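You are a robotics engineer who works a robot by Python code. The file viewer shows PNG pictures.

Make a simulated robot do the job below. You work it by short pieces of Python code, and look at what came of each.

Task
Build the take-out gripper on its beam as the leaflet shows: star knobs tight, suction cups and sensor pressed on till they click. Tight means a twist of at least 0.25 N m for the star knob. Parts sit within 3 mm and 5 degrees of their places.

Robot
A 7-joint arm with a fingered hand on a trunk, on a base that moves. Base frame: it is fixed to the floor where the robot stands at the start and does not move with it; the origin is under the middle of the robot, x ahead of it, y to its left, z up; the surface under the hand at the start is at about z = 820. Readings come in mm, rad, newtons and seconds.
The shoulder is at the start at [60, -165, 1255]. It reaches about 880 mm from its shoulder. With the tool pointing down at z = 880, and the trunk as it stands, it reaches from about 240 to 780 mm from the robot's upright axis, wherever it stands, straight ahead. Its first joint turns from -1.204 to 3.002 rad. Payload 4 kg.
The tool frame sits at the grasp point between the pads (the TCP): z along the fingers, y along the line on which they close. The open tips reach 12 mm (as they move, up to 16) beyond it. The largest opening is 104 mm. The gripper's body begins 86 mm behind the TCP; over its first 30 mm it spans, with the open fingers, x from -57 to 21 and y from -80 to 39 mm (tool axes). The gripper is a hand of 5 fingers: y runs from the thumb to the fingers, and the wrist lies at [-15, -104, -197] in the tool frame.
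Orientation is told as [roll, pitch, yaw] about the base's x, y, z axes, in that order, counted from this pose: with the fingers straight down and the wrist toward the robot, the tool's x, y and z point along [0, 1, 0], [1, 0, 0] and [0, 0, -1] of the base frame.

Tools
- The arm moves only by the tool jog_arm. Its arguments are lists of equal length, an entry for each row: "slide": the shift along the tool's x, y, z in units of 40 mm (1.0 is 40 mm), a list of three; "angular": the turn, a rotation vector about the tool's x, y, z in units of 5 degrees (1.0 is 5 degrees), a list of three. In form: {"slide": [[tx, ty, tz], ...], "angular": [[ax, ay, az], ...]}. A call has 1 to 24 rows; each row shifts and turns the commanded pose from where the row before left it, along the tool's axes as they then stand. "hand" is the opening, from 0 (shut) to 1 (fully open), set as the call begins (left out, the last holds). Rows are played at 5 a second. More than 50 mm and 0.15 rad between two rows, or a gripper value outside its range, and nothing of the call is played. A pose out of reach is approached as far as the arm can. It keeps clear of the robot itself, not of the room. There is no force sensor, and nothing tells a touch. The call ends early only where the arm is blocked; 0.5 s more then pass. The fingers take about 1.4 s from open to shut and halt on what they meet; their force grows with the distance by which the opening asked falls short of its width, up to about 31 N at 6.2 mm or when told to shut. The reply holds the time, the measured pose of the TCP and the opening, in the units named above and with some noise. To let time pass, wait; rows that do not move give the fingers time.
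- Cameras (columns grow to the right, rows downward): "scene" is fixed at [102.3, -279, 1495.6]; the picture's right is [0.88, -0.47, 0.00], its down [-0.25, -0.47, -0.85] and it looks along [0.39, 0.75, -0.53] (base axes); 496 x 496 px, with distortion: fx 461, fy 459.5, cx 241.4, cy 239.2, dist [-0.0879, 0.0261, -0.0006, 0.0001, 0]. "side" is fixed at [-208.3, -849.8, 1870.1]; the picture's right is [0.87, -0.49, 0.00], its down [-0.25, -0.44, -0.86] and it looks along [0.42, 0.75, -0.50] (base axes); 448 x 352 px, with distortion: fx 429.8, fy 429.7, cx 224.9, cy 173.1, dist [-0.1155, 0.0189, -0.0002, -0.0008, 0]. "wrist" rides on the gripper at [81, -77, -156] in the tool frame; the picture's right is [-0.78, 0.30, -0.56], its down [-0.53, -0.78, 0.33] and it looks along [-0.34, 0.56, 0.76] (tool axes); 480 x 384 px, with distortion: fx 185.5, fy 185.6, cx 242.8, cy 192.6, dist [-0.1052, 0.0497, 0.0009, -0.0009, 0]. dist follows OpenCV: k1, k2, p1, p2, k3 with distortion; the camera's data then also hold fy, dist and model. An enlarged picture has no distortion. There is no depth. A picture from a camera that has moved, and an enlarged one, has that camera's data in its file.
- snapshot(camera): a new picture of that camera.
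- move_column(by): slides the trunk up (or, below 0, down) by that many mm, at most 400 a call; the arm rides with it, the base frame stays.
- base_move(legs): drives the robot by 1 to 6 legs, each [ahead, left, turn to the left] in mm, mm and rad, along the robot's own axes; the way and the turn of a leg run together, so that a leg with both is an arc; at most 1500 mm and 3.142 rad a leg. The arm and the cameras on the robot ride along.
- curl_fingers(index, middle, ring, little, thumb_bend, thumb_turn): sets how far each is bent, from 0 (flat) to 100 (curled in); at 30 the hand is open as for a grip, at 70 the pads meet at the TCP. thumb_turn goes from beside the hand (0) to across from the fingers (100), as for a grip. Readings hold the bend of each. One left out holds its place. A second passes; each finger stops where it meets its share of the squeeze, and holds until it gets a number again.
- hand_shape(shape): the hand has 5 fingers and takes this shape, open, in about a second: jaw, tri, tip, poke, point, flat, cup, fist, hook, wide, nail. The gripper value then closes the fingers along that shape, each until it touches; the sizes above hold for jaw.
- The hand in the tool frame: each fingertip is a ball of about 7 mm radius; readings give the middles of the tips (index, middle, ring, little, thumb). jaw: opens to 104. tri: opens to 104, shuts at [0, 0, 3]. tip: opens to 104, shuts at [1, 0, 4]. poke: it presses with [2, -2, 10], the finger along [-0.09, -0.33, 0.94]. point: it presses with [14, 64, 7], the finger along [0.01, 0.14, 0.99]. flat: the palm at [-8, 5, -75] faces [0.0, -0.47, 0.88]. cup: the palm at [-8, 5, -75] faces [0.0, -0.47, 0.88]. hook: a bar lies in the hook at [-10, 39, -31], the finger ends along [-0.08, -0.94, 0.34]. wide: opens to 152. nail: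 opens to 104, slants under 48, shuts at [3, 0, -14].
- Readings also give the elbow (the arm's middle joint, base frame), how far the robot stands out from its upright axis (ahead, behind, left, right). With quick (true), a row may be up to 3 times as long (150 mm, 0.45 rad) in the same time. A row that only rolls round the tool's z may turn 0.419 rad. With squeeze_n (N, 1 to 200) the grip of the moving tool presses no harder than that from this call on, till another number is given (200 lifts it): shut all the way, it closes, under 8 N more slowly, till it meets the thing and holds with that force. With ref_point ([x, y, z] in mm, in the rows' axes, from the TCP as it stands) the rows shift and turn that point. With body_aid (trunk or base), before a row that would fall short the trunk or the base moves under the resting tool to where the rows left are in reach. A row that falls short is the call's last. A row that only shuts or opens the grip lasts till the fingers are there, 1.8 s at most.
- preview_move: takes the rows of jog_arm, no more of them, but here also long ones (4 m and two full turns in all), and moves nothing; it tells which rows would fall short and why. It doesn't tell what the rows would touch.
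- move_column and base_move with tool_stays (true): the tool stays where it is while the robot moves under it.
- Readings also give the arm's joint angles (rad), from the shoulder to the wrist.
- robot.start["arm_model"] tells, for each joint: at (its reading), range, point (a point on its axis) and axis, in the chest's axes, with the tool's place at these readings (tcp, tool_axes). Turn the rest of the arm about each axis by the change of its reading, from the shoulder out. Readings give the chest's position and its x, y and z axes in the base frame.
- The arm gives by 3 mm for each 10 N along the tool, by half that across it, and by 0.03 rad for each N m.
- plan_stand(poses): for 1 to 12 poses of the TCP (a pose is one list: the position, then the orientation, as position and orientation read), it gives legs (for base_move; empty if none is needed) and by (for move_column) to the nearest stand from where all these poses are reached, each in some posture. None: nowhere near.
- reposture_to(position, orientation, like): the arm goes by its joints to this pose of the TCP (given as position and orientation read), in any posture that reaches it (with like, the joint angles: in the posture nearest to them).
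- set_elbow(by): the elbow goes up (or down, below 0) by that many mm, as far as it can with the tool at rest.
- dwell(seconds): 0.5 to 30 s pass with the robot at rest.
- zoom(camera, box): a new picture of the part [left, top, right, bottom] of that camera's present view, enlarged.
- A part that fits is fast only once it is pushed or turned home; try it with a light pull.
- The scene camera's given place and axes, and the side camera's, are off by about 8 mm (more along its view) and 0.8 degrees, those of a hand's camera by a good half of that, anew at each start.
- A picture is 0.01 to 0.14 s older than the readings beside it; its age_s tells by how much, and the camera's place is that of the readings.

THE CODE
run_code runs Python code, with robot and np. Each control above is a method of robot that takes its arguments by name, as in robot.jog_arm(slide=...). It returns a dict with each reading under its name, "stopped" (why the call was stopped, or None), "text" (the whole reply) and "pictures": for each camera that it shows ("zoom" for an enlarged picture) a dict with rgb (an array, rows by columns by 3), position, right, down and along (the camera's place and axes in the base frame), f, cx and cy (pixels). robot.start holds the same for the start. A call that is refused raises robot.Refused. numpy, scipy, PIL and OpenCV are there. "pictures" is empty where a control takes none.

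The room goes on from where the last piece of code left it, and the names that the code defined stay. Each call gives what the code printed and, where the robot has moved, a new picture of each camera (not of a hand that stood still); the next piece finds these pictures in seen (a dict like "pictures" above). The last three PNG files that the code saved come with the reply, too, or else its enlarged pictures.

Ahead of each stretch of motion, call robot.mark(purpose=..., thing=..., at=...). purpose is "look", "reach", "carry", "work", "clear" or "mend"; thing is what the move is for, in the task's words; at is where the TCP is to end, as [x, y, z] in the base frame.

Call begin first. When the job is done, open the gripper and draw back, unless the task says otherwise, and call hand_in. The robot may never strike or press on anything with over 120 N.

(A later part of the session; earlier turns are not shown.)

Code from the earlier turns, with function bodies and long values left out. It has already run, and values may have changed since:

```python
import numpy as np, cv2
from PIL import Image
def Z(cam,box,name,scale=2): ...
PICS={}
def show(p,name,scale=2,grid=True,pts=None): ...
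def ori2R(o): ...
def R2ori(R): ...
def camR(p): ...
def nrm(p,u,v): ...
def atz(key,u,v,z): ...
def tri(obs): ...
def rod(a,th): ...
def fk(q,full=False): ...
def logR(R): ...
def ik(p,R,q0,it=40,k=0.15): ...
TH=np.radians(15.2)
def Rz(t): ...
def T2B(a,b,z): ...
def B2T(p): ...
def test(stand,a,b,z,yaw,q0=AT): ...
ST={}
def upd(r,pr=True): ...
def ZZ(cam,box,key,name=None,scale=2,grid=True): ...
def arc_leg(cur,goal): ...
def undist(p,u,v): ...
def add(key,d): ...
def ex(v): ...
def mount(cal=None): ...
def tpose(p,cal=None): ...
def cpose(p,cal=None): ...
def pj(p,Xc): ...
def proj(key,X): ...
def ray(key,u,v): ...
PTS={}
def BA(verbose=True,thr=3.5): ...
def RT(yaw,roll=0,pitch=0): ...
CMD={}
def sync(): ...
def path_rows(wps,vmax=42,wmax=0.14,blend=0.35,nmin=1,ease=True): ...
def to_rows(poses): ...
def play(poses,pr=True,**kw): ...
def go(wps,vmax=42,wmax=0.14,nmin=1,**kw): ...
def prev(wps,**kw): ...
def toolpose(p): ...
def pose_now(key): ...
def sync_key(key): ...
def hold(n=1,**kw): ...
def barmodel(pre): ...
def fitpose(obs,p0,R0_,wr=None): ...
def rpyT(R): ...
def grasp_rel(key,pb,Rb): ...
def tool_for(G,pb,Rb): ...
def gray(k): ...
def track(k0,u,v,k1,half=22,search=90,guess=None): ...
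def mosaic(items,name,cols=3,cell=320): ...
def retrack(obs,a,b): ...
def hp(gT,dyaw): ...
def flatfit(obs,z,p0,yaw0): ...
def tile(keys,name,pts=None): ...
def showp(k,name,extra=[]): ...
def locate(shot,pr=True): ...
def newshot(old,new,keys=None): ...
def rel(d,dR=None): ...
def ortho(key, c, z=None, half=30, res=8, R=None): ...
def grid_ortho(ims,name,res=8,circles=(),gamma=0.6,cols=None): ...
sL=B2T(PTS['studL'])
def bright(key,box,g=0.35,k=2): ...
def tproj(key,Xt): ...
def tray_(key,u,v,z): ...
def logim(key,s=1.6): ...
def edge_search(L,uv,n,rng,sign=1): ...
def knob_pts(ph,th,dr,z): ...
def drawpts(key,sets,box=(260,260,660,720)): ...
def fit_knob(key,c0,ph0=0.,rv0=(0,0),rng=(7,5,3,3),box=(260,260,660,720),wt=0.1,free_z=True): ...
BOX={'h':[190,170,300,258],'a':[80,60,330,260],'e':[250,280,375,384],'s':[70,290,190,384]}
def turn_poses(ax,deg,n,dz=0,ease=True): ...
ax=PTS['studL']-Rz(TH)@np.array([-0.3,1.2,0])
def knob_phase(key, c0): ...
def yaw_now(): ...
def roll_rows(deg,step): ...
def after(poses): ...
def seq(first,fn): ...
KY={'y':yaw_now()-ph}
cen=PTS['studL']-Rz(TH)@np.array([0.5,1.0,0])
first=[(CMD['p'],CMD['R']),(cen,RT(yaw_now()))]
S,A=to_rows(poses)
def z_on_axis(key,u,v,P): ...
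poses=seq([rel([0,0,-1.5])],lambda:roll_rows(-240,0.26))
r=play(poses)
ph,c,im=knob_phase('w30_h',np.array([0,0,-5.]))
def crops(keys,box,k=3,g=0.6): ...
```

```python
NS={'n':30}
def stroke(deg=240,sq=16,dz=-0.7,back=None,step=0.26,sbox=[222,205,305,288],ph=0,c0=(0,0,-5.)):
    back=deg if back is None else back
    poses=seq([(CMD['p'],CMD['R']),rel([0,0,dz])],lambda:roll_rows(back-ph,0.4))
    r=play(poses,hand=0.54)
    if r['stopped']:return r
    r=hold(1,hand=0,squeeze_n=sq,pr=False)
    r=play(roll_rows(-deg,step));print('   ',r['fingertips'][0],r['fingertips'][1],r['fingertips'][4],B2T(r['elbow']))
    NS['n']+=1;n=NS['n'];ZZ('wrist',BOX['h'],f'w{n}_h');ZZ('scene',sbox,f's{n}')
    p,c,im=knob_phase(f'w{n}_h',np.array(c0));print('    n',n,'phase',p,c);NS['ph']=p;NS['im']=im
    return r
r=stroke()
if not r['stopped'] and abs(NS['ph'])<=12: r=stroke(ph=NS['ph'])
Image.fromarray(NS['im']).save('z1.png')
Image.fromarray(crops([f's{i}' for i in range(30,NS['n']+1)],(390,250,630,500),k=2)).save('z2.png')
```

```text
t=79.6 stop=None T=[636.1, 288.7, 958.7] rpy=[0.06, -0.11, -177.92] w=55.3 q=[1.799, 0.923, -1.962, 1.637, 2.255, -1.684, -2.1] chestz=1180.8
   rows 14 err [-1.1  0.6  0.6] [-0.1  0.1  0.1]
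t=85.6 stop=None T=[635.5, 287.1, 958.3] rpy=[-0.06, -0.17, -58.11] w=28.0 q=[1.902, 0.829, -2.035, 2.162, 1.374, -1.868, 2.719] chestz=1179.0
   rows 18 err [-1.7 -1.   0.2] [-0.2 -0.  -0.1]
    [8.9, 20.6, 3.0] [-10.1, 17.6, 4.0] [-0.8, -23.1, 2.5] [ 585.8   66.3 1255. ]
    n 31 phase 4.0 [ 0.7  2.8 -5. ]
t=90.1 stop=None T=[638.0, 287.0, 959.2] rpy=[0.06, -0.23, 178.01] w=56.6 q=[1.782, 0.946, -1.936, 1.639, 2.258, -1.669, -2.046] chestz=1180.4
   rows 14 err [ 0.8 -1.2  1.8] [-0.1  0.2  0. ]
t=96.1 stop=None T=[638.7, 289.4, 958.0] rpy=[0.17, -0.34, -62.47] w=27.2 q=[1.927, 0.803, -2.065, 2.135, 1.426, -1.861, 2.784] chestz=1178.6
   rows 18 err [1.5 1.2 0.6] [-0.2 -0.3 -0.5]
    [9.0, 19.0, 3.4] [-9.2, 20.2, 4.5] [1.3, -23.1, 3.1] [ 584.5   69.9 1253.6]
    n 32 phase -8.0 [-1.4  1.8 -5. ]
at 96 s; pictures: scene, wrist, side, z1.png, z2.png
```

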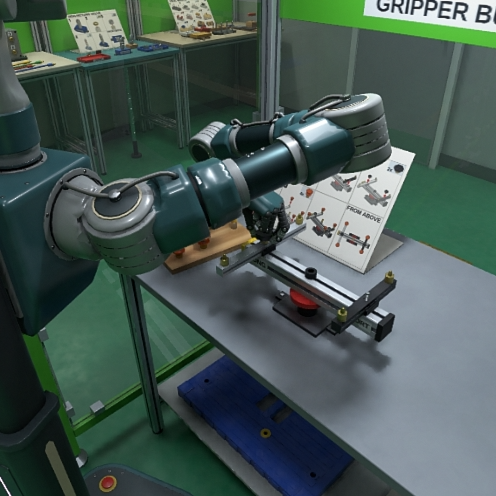

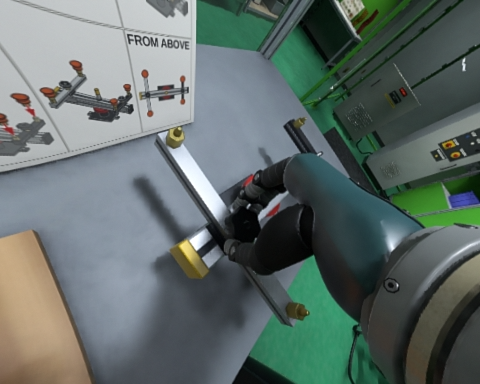

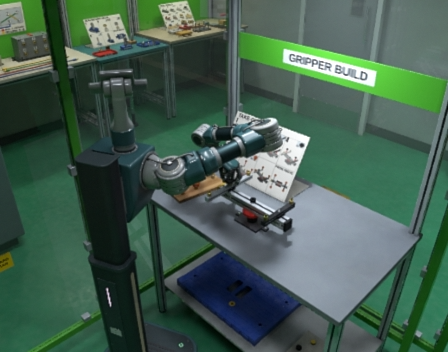

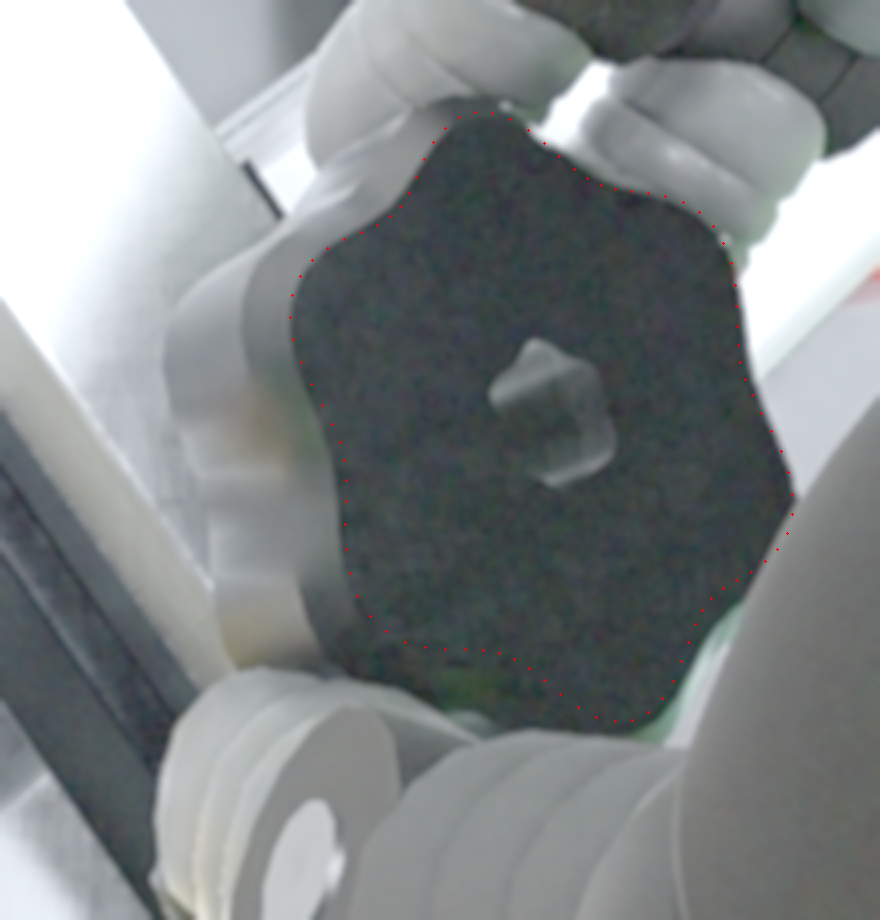

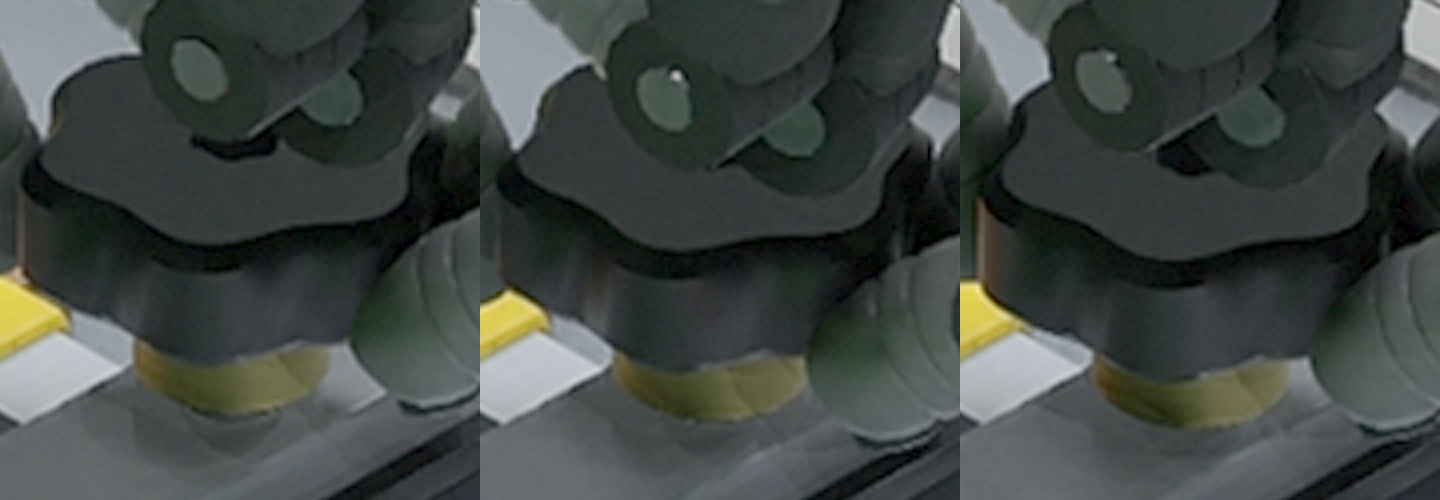

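```python
def snapk(sbox=[222,205,305,288],c0=(0,0,-5.)):
    NS['n']+=1;n=NS['n'];ZZ('wrist',BOX['h'],f'w{n}_h');ZZ('scene',sbox,f's{n}')
    p,c,im=knob_phase(f'w{n}_h',np.array(c0));NS['ph']=p;NS['im']=im
    r=ST['r'];ya=np.degrees(R2ori(Rz(-TH)@tpose(PICS[f'w{n}_h'])[1])[2])
    print('    n',n,'phase',p,c,'yaw lag',round(float((ya-yaw_now()+180)%360-180),2),r['fingertips'][0],r['fingertips'][1],r['fingertips'][4])
    return p
def back_and_grip(deg,dz,sq):
    poses=seq([(CMD['p'],CMD['R']),rel([0,0,dz])],lambda:roll_rows(deg,0.4))
    r=play(poses,hand=0.54);assert not r['stopped']
    return hold(1,hand=0,squeeze_n=sq)
back_and_grip(240-NS['ph']-2,1.0,22);snapk()
ims=[]
for d in (100,50,45,45):
    r=play(roll_rows(-d,0.26));p=snapk();ims.append(NS['im'][::2,::2])
    if r['stopped'] or p<-14 or p>14: break
Image.fromarray(np.hstack(ims)).save('z1.png')
Image.fromarray(crops([f's{i}' for i in (32,NS['n']-1,NS['n'])],(390,250,630,500),k=2)).save('z2.png')
```

```text
t=100.6 stop=None T=[637.6, 288.9, 959.6] rpy=[-0.29, 0.0, -175.86] w=57.0 q=[1.789, 0.922, -1.944, 1.637, 2.241, -1.703, -2.126] chestz=1181.1
   rows 14 err [0.4 0.8 1.2] [0.3 0.  0.1]
t=102.7 stop=None T=[637.8, 289.2, 959.4] rpy=[-0.06, 0.0, -176.09] w=24.5 q=[1.789, 0.92, -1.946, 1.637, 2.239, -1.702, -2.121] chestz=1181.2
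   rows 1 err [0.6 1.  1. ] [ 0.1  0.  -0.1]
    n 33 phase 0.0 [-0.5  1.1 -5. ] yaw lag -0.03 [10.3, 20.1, 3.6] [-9.4, 18.8, 4.1] [0.4, -24.2, 2.5]
t=104.8 stop=None T=[637.3, 289.0, 959.4] rpy=[0.0, -0.17, 83.69] w=24.0 q=[1.913, 1.414, -2.014, 2.1, 1.841, -0.857, -0.475] chestz=1179.5
   rows 8 err [0.1 0.9 1. ] [ 0.2 -0.  -0.3]
    n 34 phase -4.0 [-1.3  0.5 -5. ] yaw lag -0.3 [9.3, 18.7, 4.3] [-9.4, 18.8, 4.1] [-1.0, -23.8, 2.7]
t=107.0 stop=None T=[636.7, 289.4, 959.3] rpy=[0.0, -0.06, 34.19] w=25.0 q=[1.962, 1.407, -2.073, 2.374, 1.004, -1.023, 0.969] chestz=1180.2
   rows 5 err [-0.4  1.2  0.9] [ 0.  -0.1  0.2]
    n 35 phase -8.0 [-0.9  0.8 -5. ] yaw lag 0.19 [9.3, 18.7, 4.3] [-7.8, 19.7, 4.0] [0.5, -23.5, 3.2]
t=108.3 stop=None T=[637.1, 289.4, 959.3] rpy=[0.06, -0.17, -11.13] w=25.1 q=[1.885, 1.11, -2.021, 2.4, 0.923, -1.587, 1.953] chestz=1181.9
   rows 4 err [-0.1  1.3  0.9] [ 0.  -0.2 -0.1]
    n 36 phase -10.0 [-1.3  1.3 -5. ] yaw lag -0.17 [9.3, 18.7, 4.3] [-9.1, 19.8, 3.9] [0.9, -22.1, 2.9]
t=109.6 stop=None T=[638.6, 289.5, 959.6] rpy=[0.34, -0.57, -56.17] w=24.2 q=[1.888, 0.84, -2.014, 2.18, 1.344, -1.88, 2.698] chestz=1180.1
   rows 4 err [1.5 1.3 1.2] [-0.3 -0.6 -0.2]
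    n 37 phase -10.0 [-1.1  1.1 -5. ] yaw lag -0.19 [9.3, 18.7, 4.3] [-9.1, 19.8, 3.9] [0.9, -22.1, 2.9]
at 110 s; pictures: scene, wrist, side, z1.png, z2.png
```

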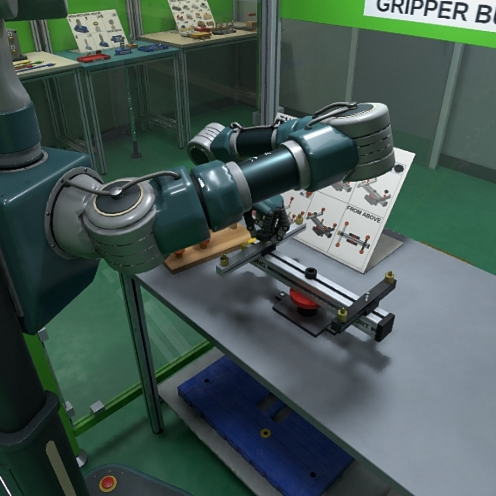

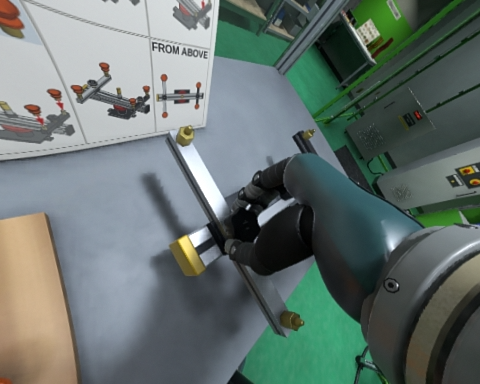

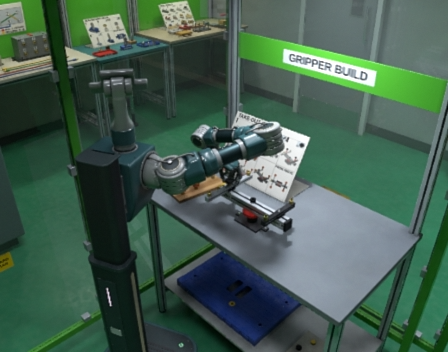

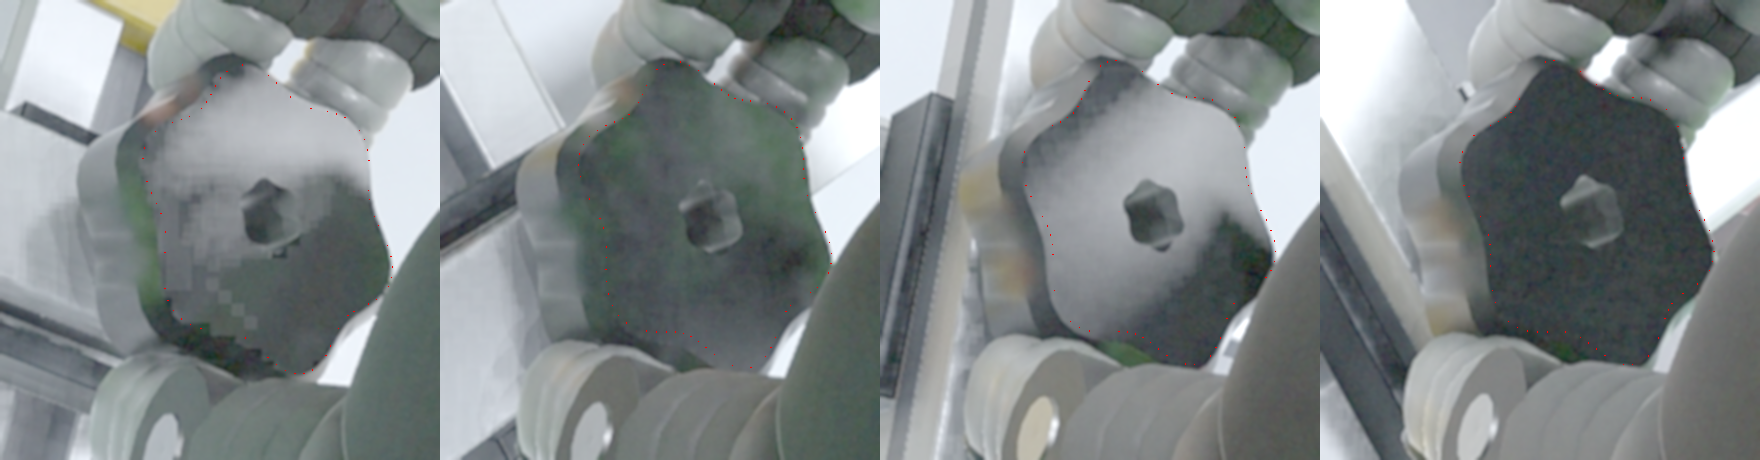

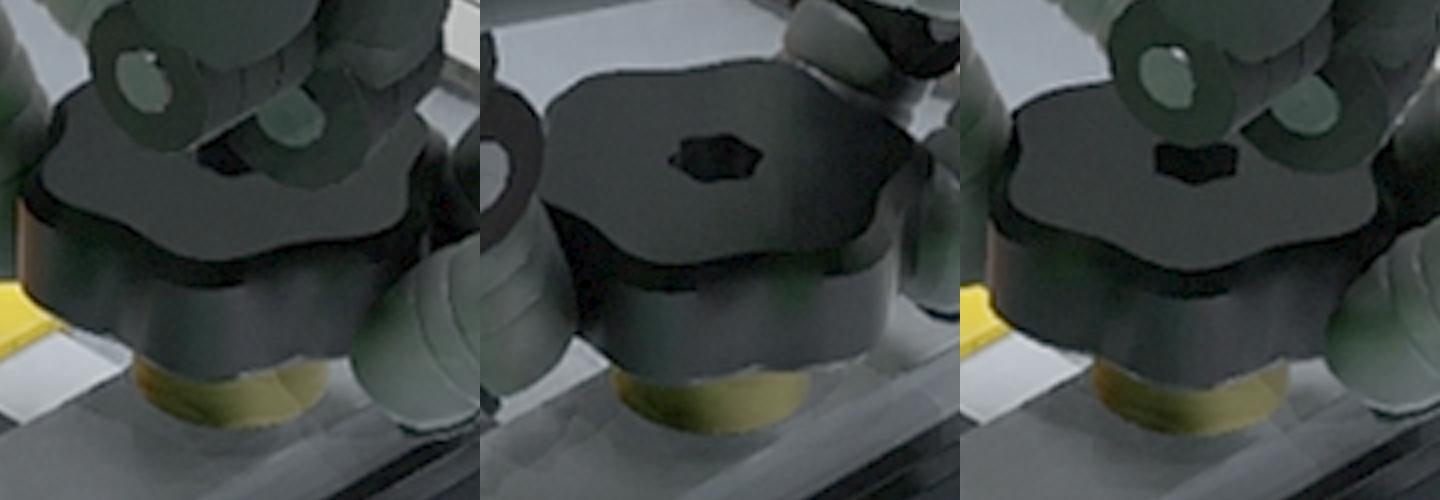

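```python
back_and_grip(240-NS['ph']-8,0,28);p0=snapk()
ims=[NS['im'][::2,::2]];n0=NS['n']
for d in (40,40,40,40,40,40):
    r=play(roll_rows(-d,0.26));p=snapk();ims.append(NS['im'][::2,::2])
    if r['stopped'] or abs(p-p0)>12: break
    p0=p
Image.fromarray(np.hstack(ims[-4:])).save('z1.png')
Image.fromarray(crops([f's{i}' for i in (n0,NS['n']-1,NS['n'])],(390,250,630,500),k=2)).save('z2.png')
```

```text
t=114.7 stop=None T=[636.1, 289.0, 957.8] rpy=[-0.06, 0.06, -174.31] w=55.8 q=[1.792, 0.913, -1.948, 1.642, 2.236, -1.712, -2.136] chestz=1181.0
   rows 14 err [-1.1  0.9 -0.6] [ 0.1 -0.1 -0.3]
t=116.6 stop=None T=[637.4, 288.3, 958.3] rpy=[-0.06, 0.11, -174.37] w=26.6 q=[1.791, 0.913, -1.948, 1.639, 2.234, -1.71, -2.136] chestz=1181.2
   rows 1 err [ 0.2  0.1 -0.1] [ 0.1 -0.1 -0.4]
    n 38 phase -6.0 [-0.2  0.9 -5. ] yaw lag -0.4 [9.9, 20.2, 3.7] [-10.7, 18.5, 4.6] [0.5, -23.5, 3.1]
t=117.8 stop=None T=[637.2, 289.5, 958.8] rpy=[0.34, 0.17, 146.03] w=23.1 q=[1.826, 1.1, -1.967, 1.731, 2.307, -1.395, -1.632] chestz=1179.4
   rows 4 err [-0.   1.3  0.4] [-0.4  0.1  0. ]
    n 39 phase -10.0 [-0.8  0.2 -5. ] yaw lag -0.01 [8.6, 19.8, 4.3] [-10.3, 18.0, 4.2] [0.0, -24.7, 2.9]
t=119.1 stop=None T=[637.3, 289.6, 958.7] rpy=[-0.06, 0.0, 105.75] w=23.0 q=[1.869, 1.321, -1.988, 1.953, 2.119, -1.011, -0.99] chestz=1181.7
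   rows 4 err [0.1 1.5 0.3] [ 0.  -0.1 -0.2]
    n 40 phase -8.0 [-0.7  0.4 -5. ] yaw lag -0.25 [8.6, 19.8, 4.3] [-10.3, 18.0, 4.2] [-0.6, -22.8, 2.9]
t=120.3 stop=None T=[637.2, 289.2, 958.8] rpy=[0.17, -0.29, 65.82] w=23.0 q=[1.895, 1.456, -2.0, 2.215, 1.503, -0.815, 0.051] chestz=1181.6
   rows 4 err [0.  1.1 0.4] [ 0.3  0.  -0.2]
    n 41 phase -10.0 [-1.3  0.5 -5. ] yaw lag -0.21 [9.8, 19.4, 3.1] [-9.7, 18.0, 3.6] [-1.3, -23.2, 2.8]
t=121.5 stop=None T=[637.8, 289.4, 958.8] rpy=[0.17, -0.4, 26.0] w=23.0 q=[1.988, 1.365, -2.112, 2.4, 0.923, -1.11, 1.185] chestz=1179.4
   rows 4 err [0.6 1.3 0.4] [ 0.3 -0.3 -0. ]
    n 42 phase -12.0 [-1.1  0.3 -5. ] yaw lag -0.02 [8.5, 18.6, 4.2] [-9.7, 18.0, 3.6] [0.1, -22.3, 2.4]
t=122.6 stop=None T=[637.9, 289.1, 958.2] rpy=[-0.06, -0.4, -14.05] w=23.0 q=[1.932, 1.077, -2.053, 2.386, 0.969, -1.606, 2.009] chestz=1175.8
   rows 4 err [ 0.7  0.9 -0.2] [-0.1 -0.4 -0.1]
    n 43 phase -10.0 [-0.9  0.8 -5. ] yaw lag -0.12 [8.5, 18.6, 4.2] [-9.7, 18.0, 3.6] [0.1, -22.3, 2.4]
t=123.8 stop=None T=[637.9, 288.6, 958.8] rpy=[0.17, -0.23, -54.22] w=22.9 q=[1.874, 0.855, -1.997, 2.189, 1.321, -1.883, 2.658] chestz=1177.3
   rows 4 err [0.7 0.4 0.4] [-0.1 -0.3 -0.2]
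    n 44 phase -8.0 [ 0.2  0.4 -5. ] yaw lag -0.19 [8.5, 18.6, 4.2] [-9.7, 18.0, 3.6] [1.8, -22.1, 2.8]
at 124 s; pictures: scene, wrist, side, z1.png, z2.png
```

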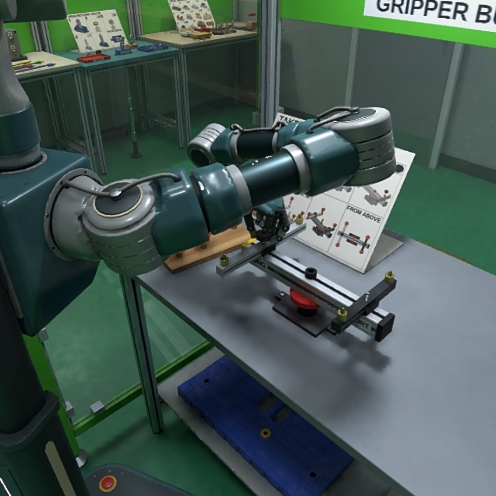

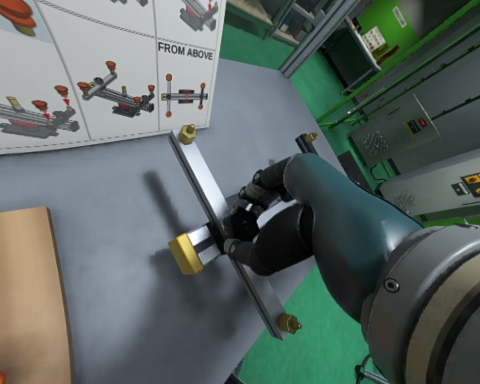

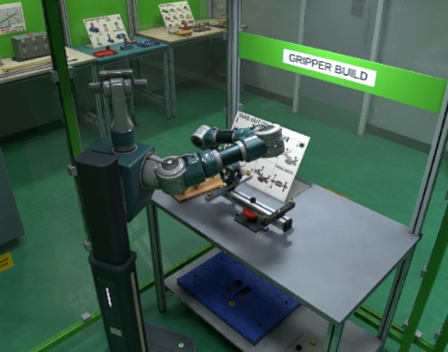

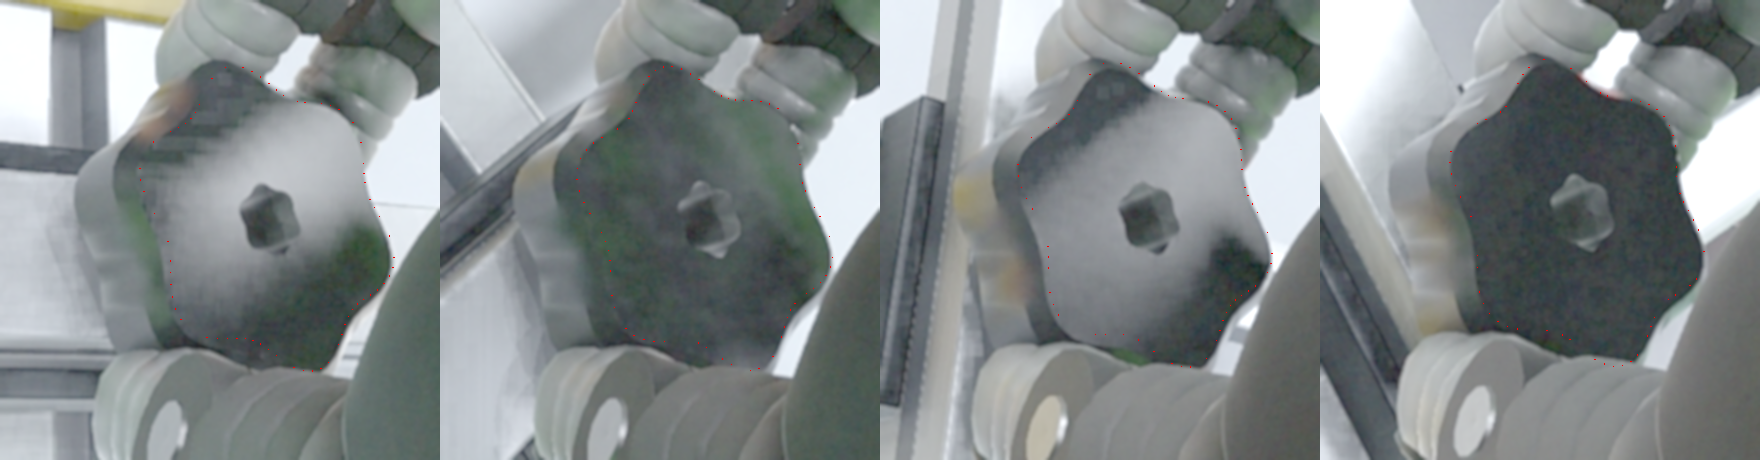

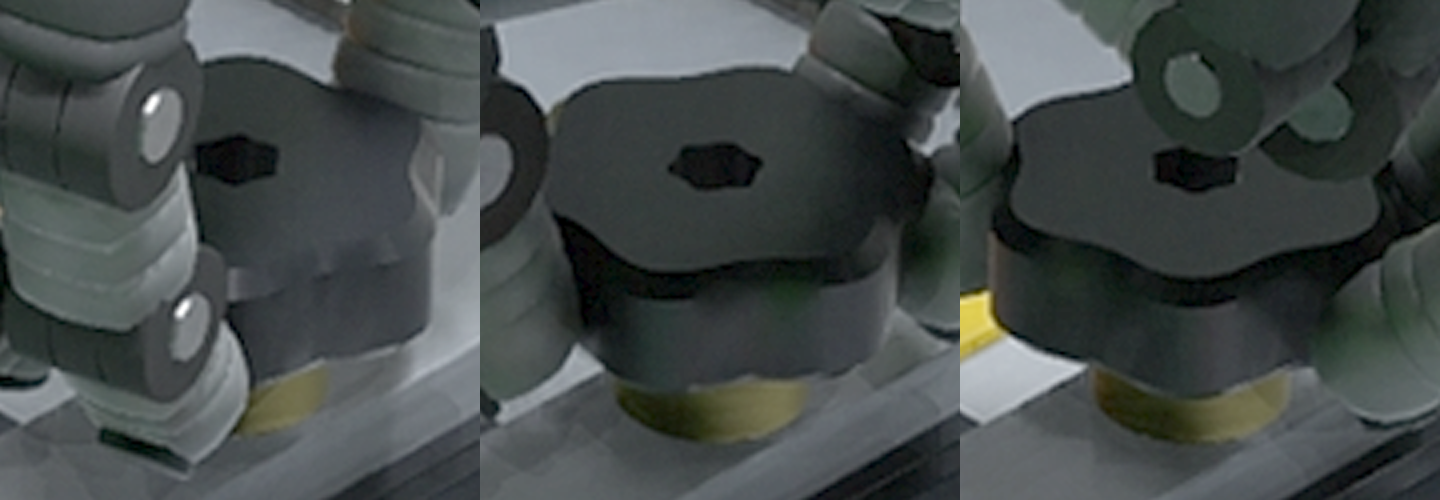

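```python
back_and_grip(240-NS['ph']-10,0,28);p0=snapk()
ims=[NS['im'][::2,::2]];n0=NS['n']
for d in (40,40,40,40,40,40):
    r=play(roll_rows(-d,0.26));p=snapk();ims.append(NS['im'][::2,::2])
    if r['stopped'] or abs(p-p0)>9: break
    p0=p
Image.fromarray(np.hstack(ims[-4:])).save('z1.png')
Image.fromarray(crops([f's{i}' for i in (n0,NS['n']-1,NS['n'])],(390,250,630,500),k=2)).save('z2.png')
```

```text
t=128.2 stop=None T=[637.5, 288.8, 958.3] rpy=[-0.23, 0.0, -176.14] w=55.5 q=[1.796, 0.923, -1.944, 1.639, 2.246, -1.707, -2.117] chestz=1176.9
   rows 14 err [ 0.3  0.7 -0.1] [ 0.2  0.  -0.1]
t=129.9 stop=None T=[637.0, 288.7, 958.3] rpy=[0.0, 0.06, -176.37] w=32.0 q=[1.796, 0.923, -1.944, 1.641, 2.246, -1.705, -2.11] chestz=1176.9
   rows 1 err [-0.2  0.5 -0.1] [ 0.  -0.1 -0.4]
    n 45 phase -8.0 [ 0.5 -1.1 -5. ] yaw lag -0.42 [8.9, 20.8, 4.1] [-9.7, 18.9, 4.2] [0.7, -24.9, 3.3]
t=131.2 stop=None T=[636.9, 288.6, 958.5] rpy=[0.23, 0.06, 143.8] w=26.1 q=[1.794, 1.119, -1.927, 1.74, 2.293, -1.386, -1.595] chestz=1182.0
   rows 4 err [-0.2  0.5  0.1] [-0.2  0.1 -0.2]
    n 46 phase -12.0 [-0.1 -1.  -5. ] yaw lag -0.19 [9.0, 18.9, 4.2] [-10.0, 18.2, 3.0] [0.2, -24.2, 3.3]
t=132.5 stop=None T=[637.7, 289.1, 958.5] rpy=[0.06, 0.17, 104.03] w=25.1 q=[1.843, 1.33, -1.955, 1.962, 2.098, -1.005, -0.949] chestz=1182.0
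   rows 4 err [0.5 1.  0.1] [-0.2  0.   0. ]
    n 47 phase -12.0 [ 0.2 -0.9 -5. ] yaw lag 0.07 [9.0, 18.9, 4.2] [-8.0, 19.1, 3.7] [0.2, -24.2, 3.3]
t=133.7 stop=None T=[636.0, 289.4, 959.9] rpy=[0.0, -0.11, 63.87] w=23.7 q=[1.861, 1.457, -1.962, 2.225, 1.464, -0.826, 0.11] chestz=1182.0
   rows 4 err [-1.2  1.2  1.5] [ 0.1 -0.1 -0.1]
    n 48 phase -16.0 [-1.2 -0.9 -5. ] yaw lag -0.08 [9.9, 17.7, 3.1] [-8.0, 19.1, 3.7] [-2.1, -23.2, 1.8]
t=135.0 stop=None T=[635.0, 292.6, 959.3] rpy=[-0.06, -0.4, 24.74] w=22.2 q=[1.885, 1.361, -2.009, 2.405, 0.902, -1.145, 1.211] chestz=1182.1
   rows 4 err [-2.1  4.5  0.9] [ 0.1 -0.4  0.7]
    n 49 phase -26.0 [-2.9 -0.8 -5. ] yaw lag 0.76 [9.6, 16.5, 3.4] [-8.4, 20.2, 4.1] [-4.5, -21.8, 1.7]
at 135 s; pictures: scene, wrist, side, z1.png, z2.png
```

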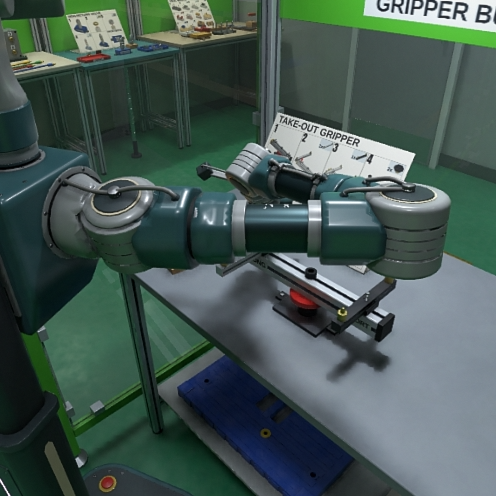

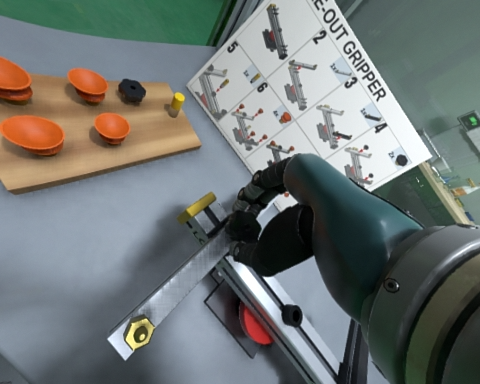

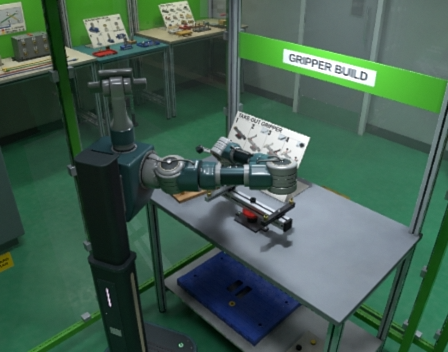

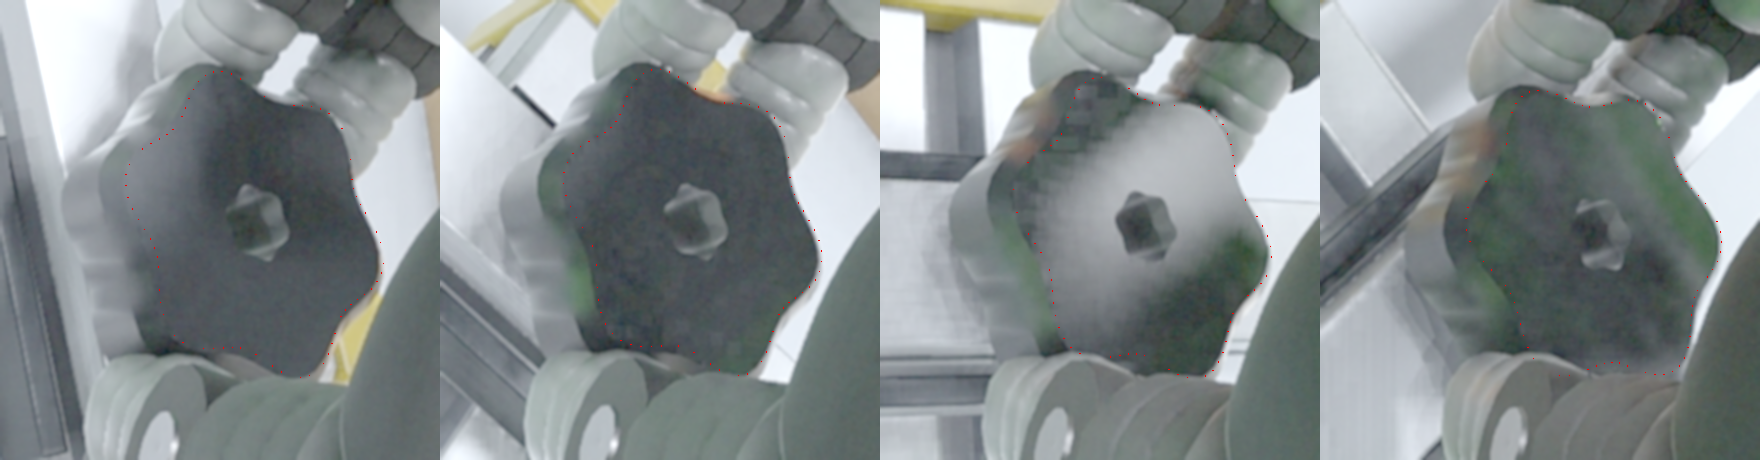

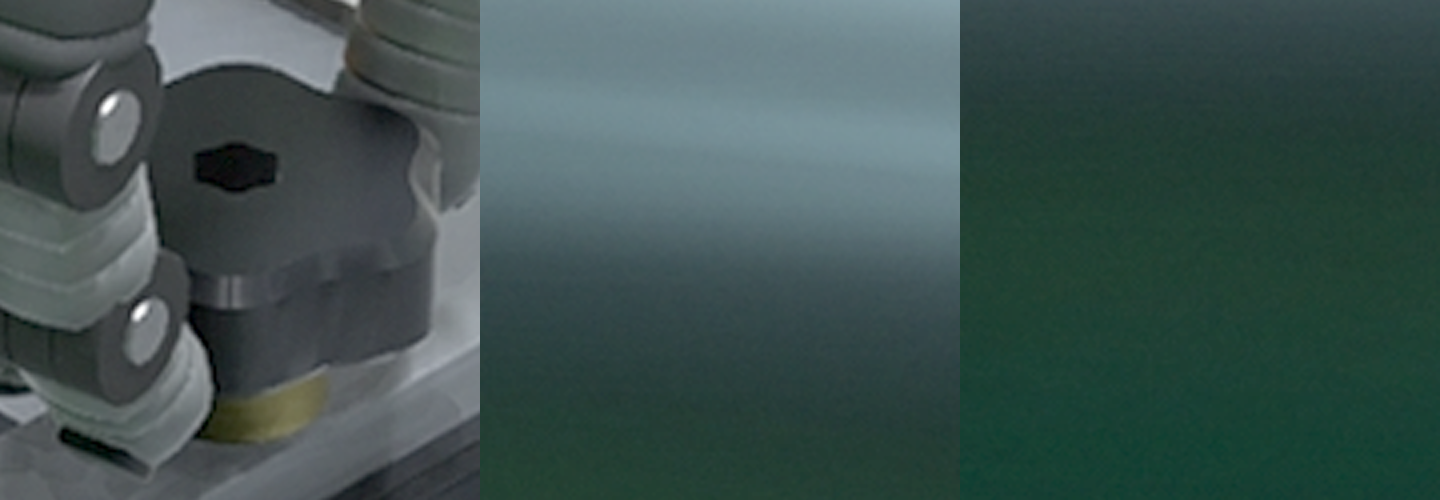

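```python
ims=[NS['im'][::2,::2]]
r=play(roll_rows(-20,0.14));p=snapk();ims.append(NS['im'][::2,::2])
Image.fromarray(np.hstack(ims)).save('z1.png')
```

```text
t=136.4 stop=None T=[637.4, 291.5, 960.8] rpy=[0.23, -0.29, 5.03] w=22.5 q=[1.915, 1.225, -2.04, 2.423, 0.874, -1.393, 1.642] chestz=1179.5
   rows 4 err [0.2 3.3 2.4] [ 0.2 -0.3  1. ]
    n 50 phase -28.0 [-3.  0. -5.] yaw lag 1.04 [10.3, 16.8, 2.7] [-10.1, 21.0, 4.7] [-0.5, -22.1, 2.6]
at 136 s; pictures: scene, wrist, side, z1.png
```

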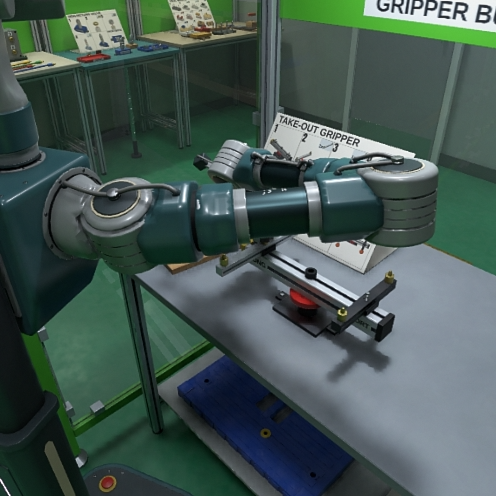

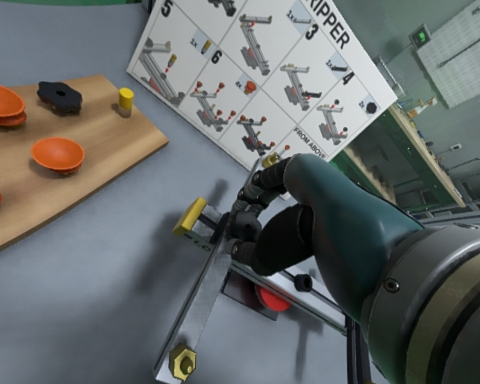

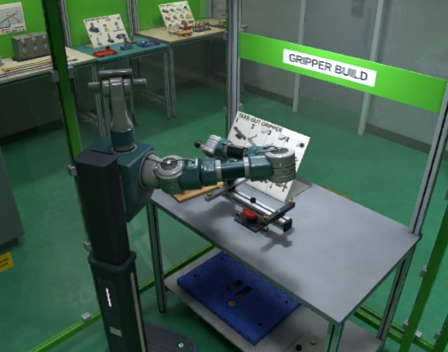

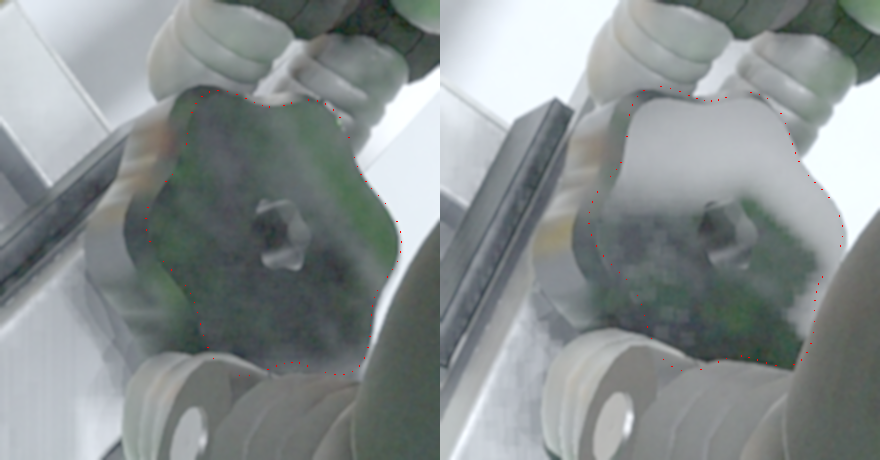

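```python
robot.mark(purpose='clear',thing='star knob',at=T2B(sL[0],sL[1],995).tolist())
r=hold(1,hand=0.55);p=snapk()
Image.fromarray(NS['im']).save('z2.png')
kA=B2T(PTS['knobA']);print(kA)
robot.mark(purpose='reach',thing='star knob',at=T2B(kA[0],kA[1],855).tolist())
r=go([(T2B(639,293,998),RT(6),24),(T2B(672,440,985),RT(45)),(T2B(688,525,935),RT(62)),(T2B(kA[0],kA[1],893),RT(63),26)])
print(r['fingertips'],B2T(r['elbow']))
ZZ('wrist',[90,130,330,322],'w60_a');showp('w60_a','z1.png')
ZZ('wrist',BOX['h'],'w60_h')
ZZ('scene',[222,205,305,288],'s60');showp('s60','z3.png')
```

```text
t=138.1 stop=None T=[636.8, 287.7, 958.3] rpy=[-0.11, 0.06, 3.76] w=57.0 q=[1.916, 1.218, -2.039, 2.419, 0.885, -1.412, 1.656] chestz=1180.6
   rows 1 err [-0.4 -0.4 -0.1] [-0.1  0.1 -0.2]
    n 51 phase 28.0 [-0.1 -0.2 -5. ] yaw lag -0.23 [9.3, 35.9, 4.4] [-8.7, 36.0, 4.0] [0.8, -36.7, 2.8]
[690.2 536.5 858.4]
t=140.9 stop=None T=[689.4, 538.3, 891.3] rpy=[-0.11, 0.11, 62.89] w=57.0 q=[1.686, 0.614, -1.988, 1.71, 1.211, -0.648, 0.656] chestz=1177.0
   rows 12 err [-0.8  1.8 -1.7] [-0.1 -0.1 -0.1]
[[9.3, 35.9, 4.4], [-7.8, 36.0, 4.3], [-25.1, -7.0, -55.8], [-36.1, -8.1, -61.7], [0.8, -36.7, 2.8]] [ 612.8  141.  1203.1]
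at 141 s; pictures: scene, wrist, side, z2.png, z1.png, z3.png
```

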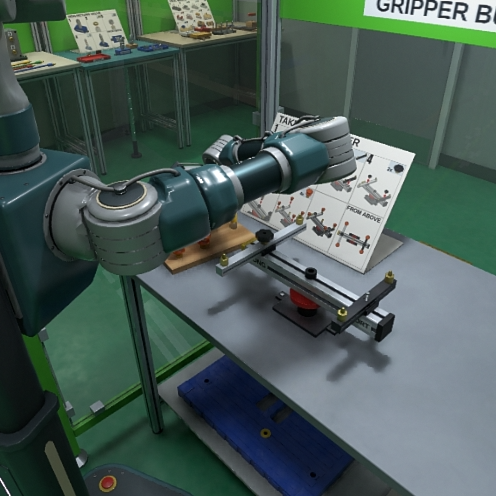

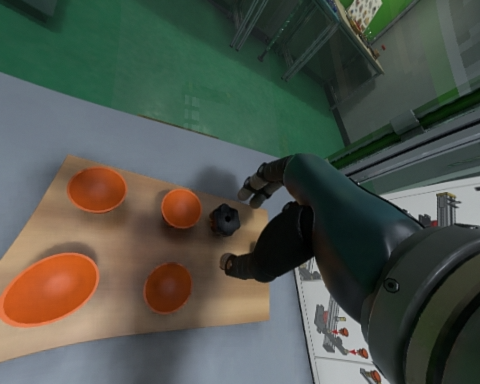

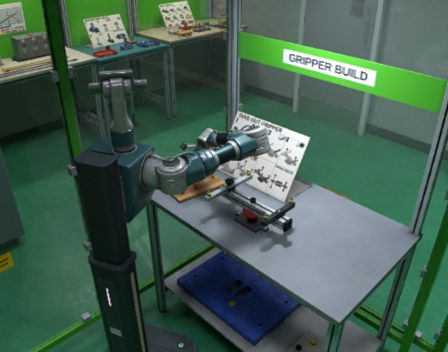

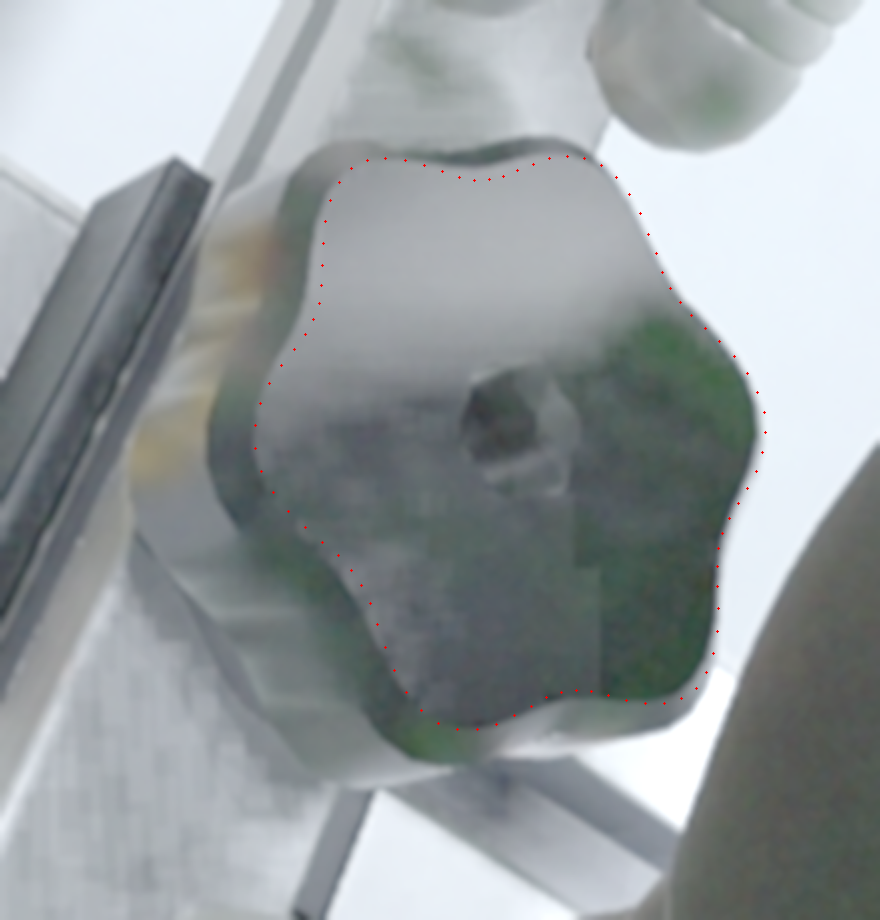

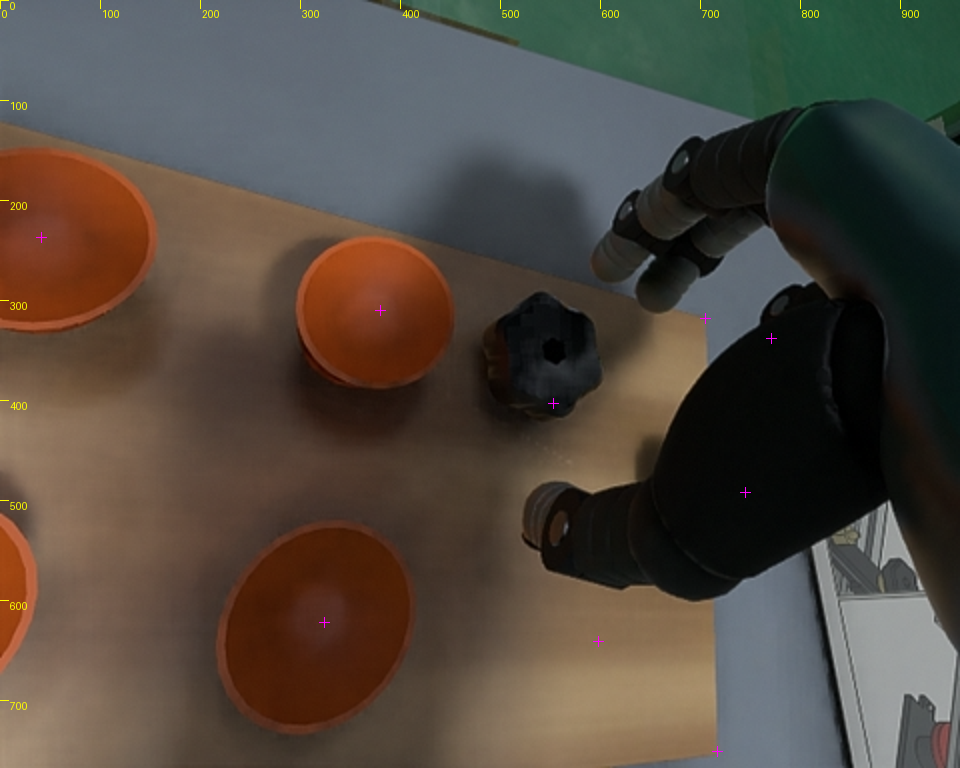

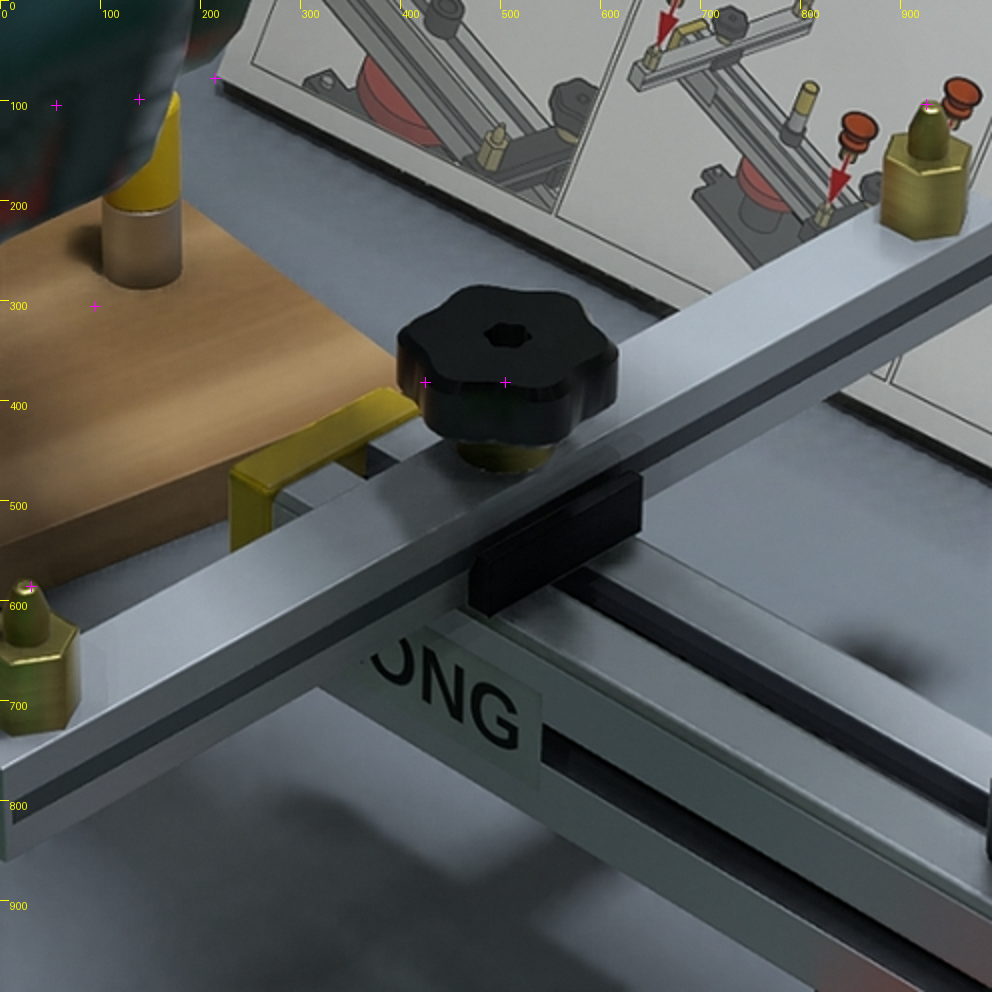

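```python
print('knob L top',z_on_axis('s60',507,335,PTS['studL']))
add('w60_a',{'cup3':(377,311),'cup4':(318,624),'trayC1':(706,319),'trayC2':(717,751)});locate(PICS['w60_a']['shot'])
kA3=atz('w60_a',554,350,858.3);kA=B2T(kA3);print(kA,pose_now('w60_a'))
grid_ortho([ortho('w60_h',kA3,half=30,res=10)],'z1.png',res=10,circles=(17,20))
P,R=tpose(PICS['w60_h']);ph,c,im=knob_phase('w60_h',R.T@(kA3-P));print(ph,c,R.T@(kA3-P))
for k in ('knobA','knobB'): PTS[k+'_old']=PTS[k]
GONE=('lb','sb','knob')
```

```text
knob L top (np.float64(961.6165670675882), np.float64(0.06658730882854585))
shot 65 [ 0.8  0.3 -0.1 -0.3  0.5 -0.2] res {'cup3': [0.2, -0.1], 'cup4': [2.0, -0.4], 'trayC1': [-1.5, -0.7], 'trayC2': [-1.0, 1.5]}
[692.2 552.9 858.3] (array([689.8, 537.6, 890.8]), array([-0.1,  0.1, 62.9]))
-2.0 [ 6.9 14.9 32.5] [ 4.9 14.8 32.5]
at 141 s; pictures: z1.png
```

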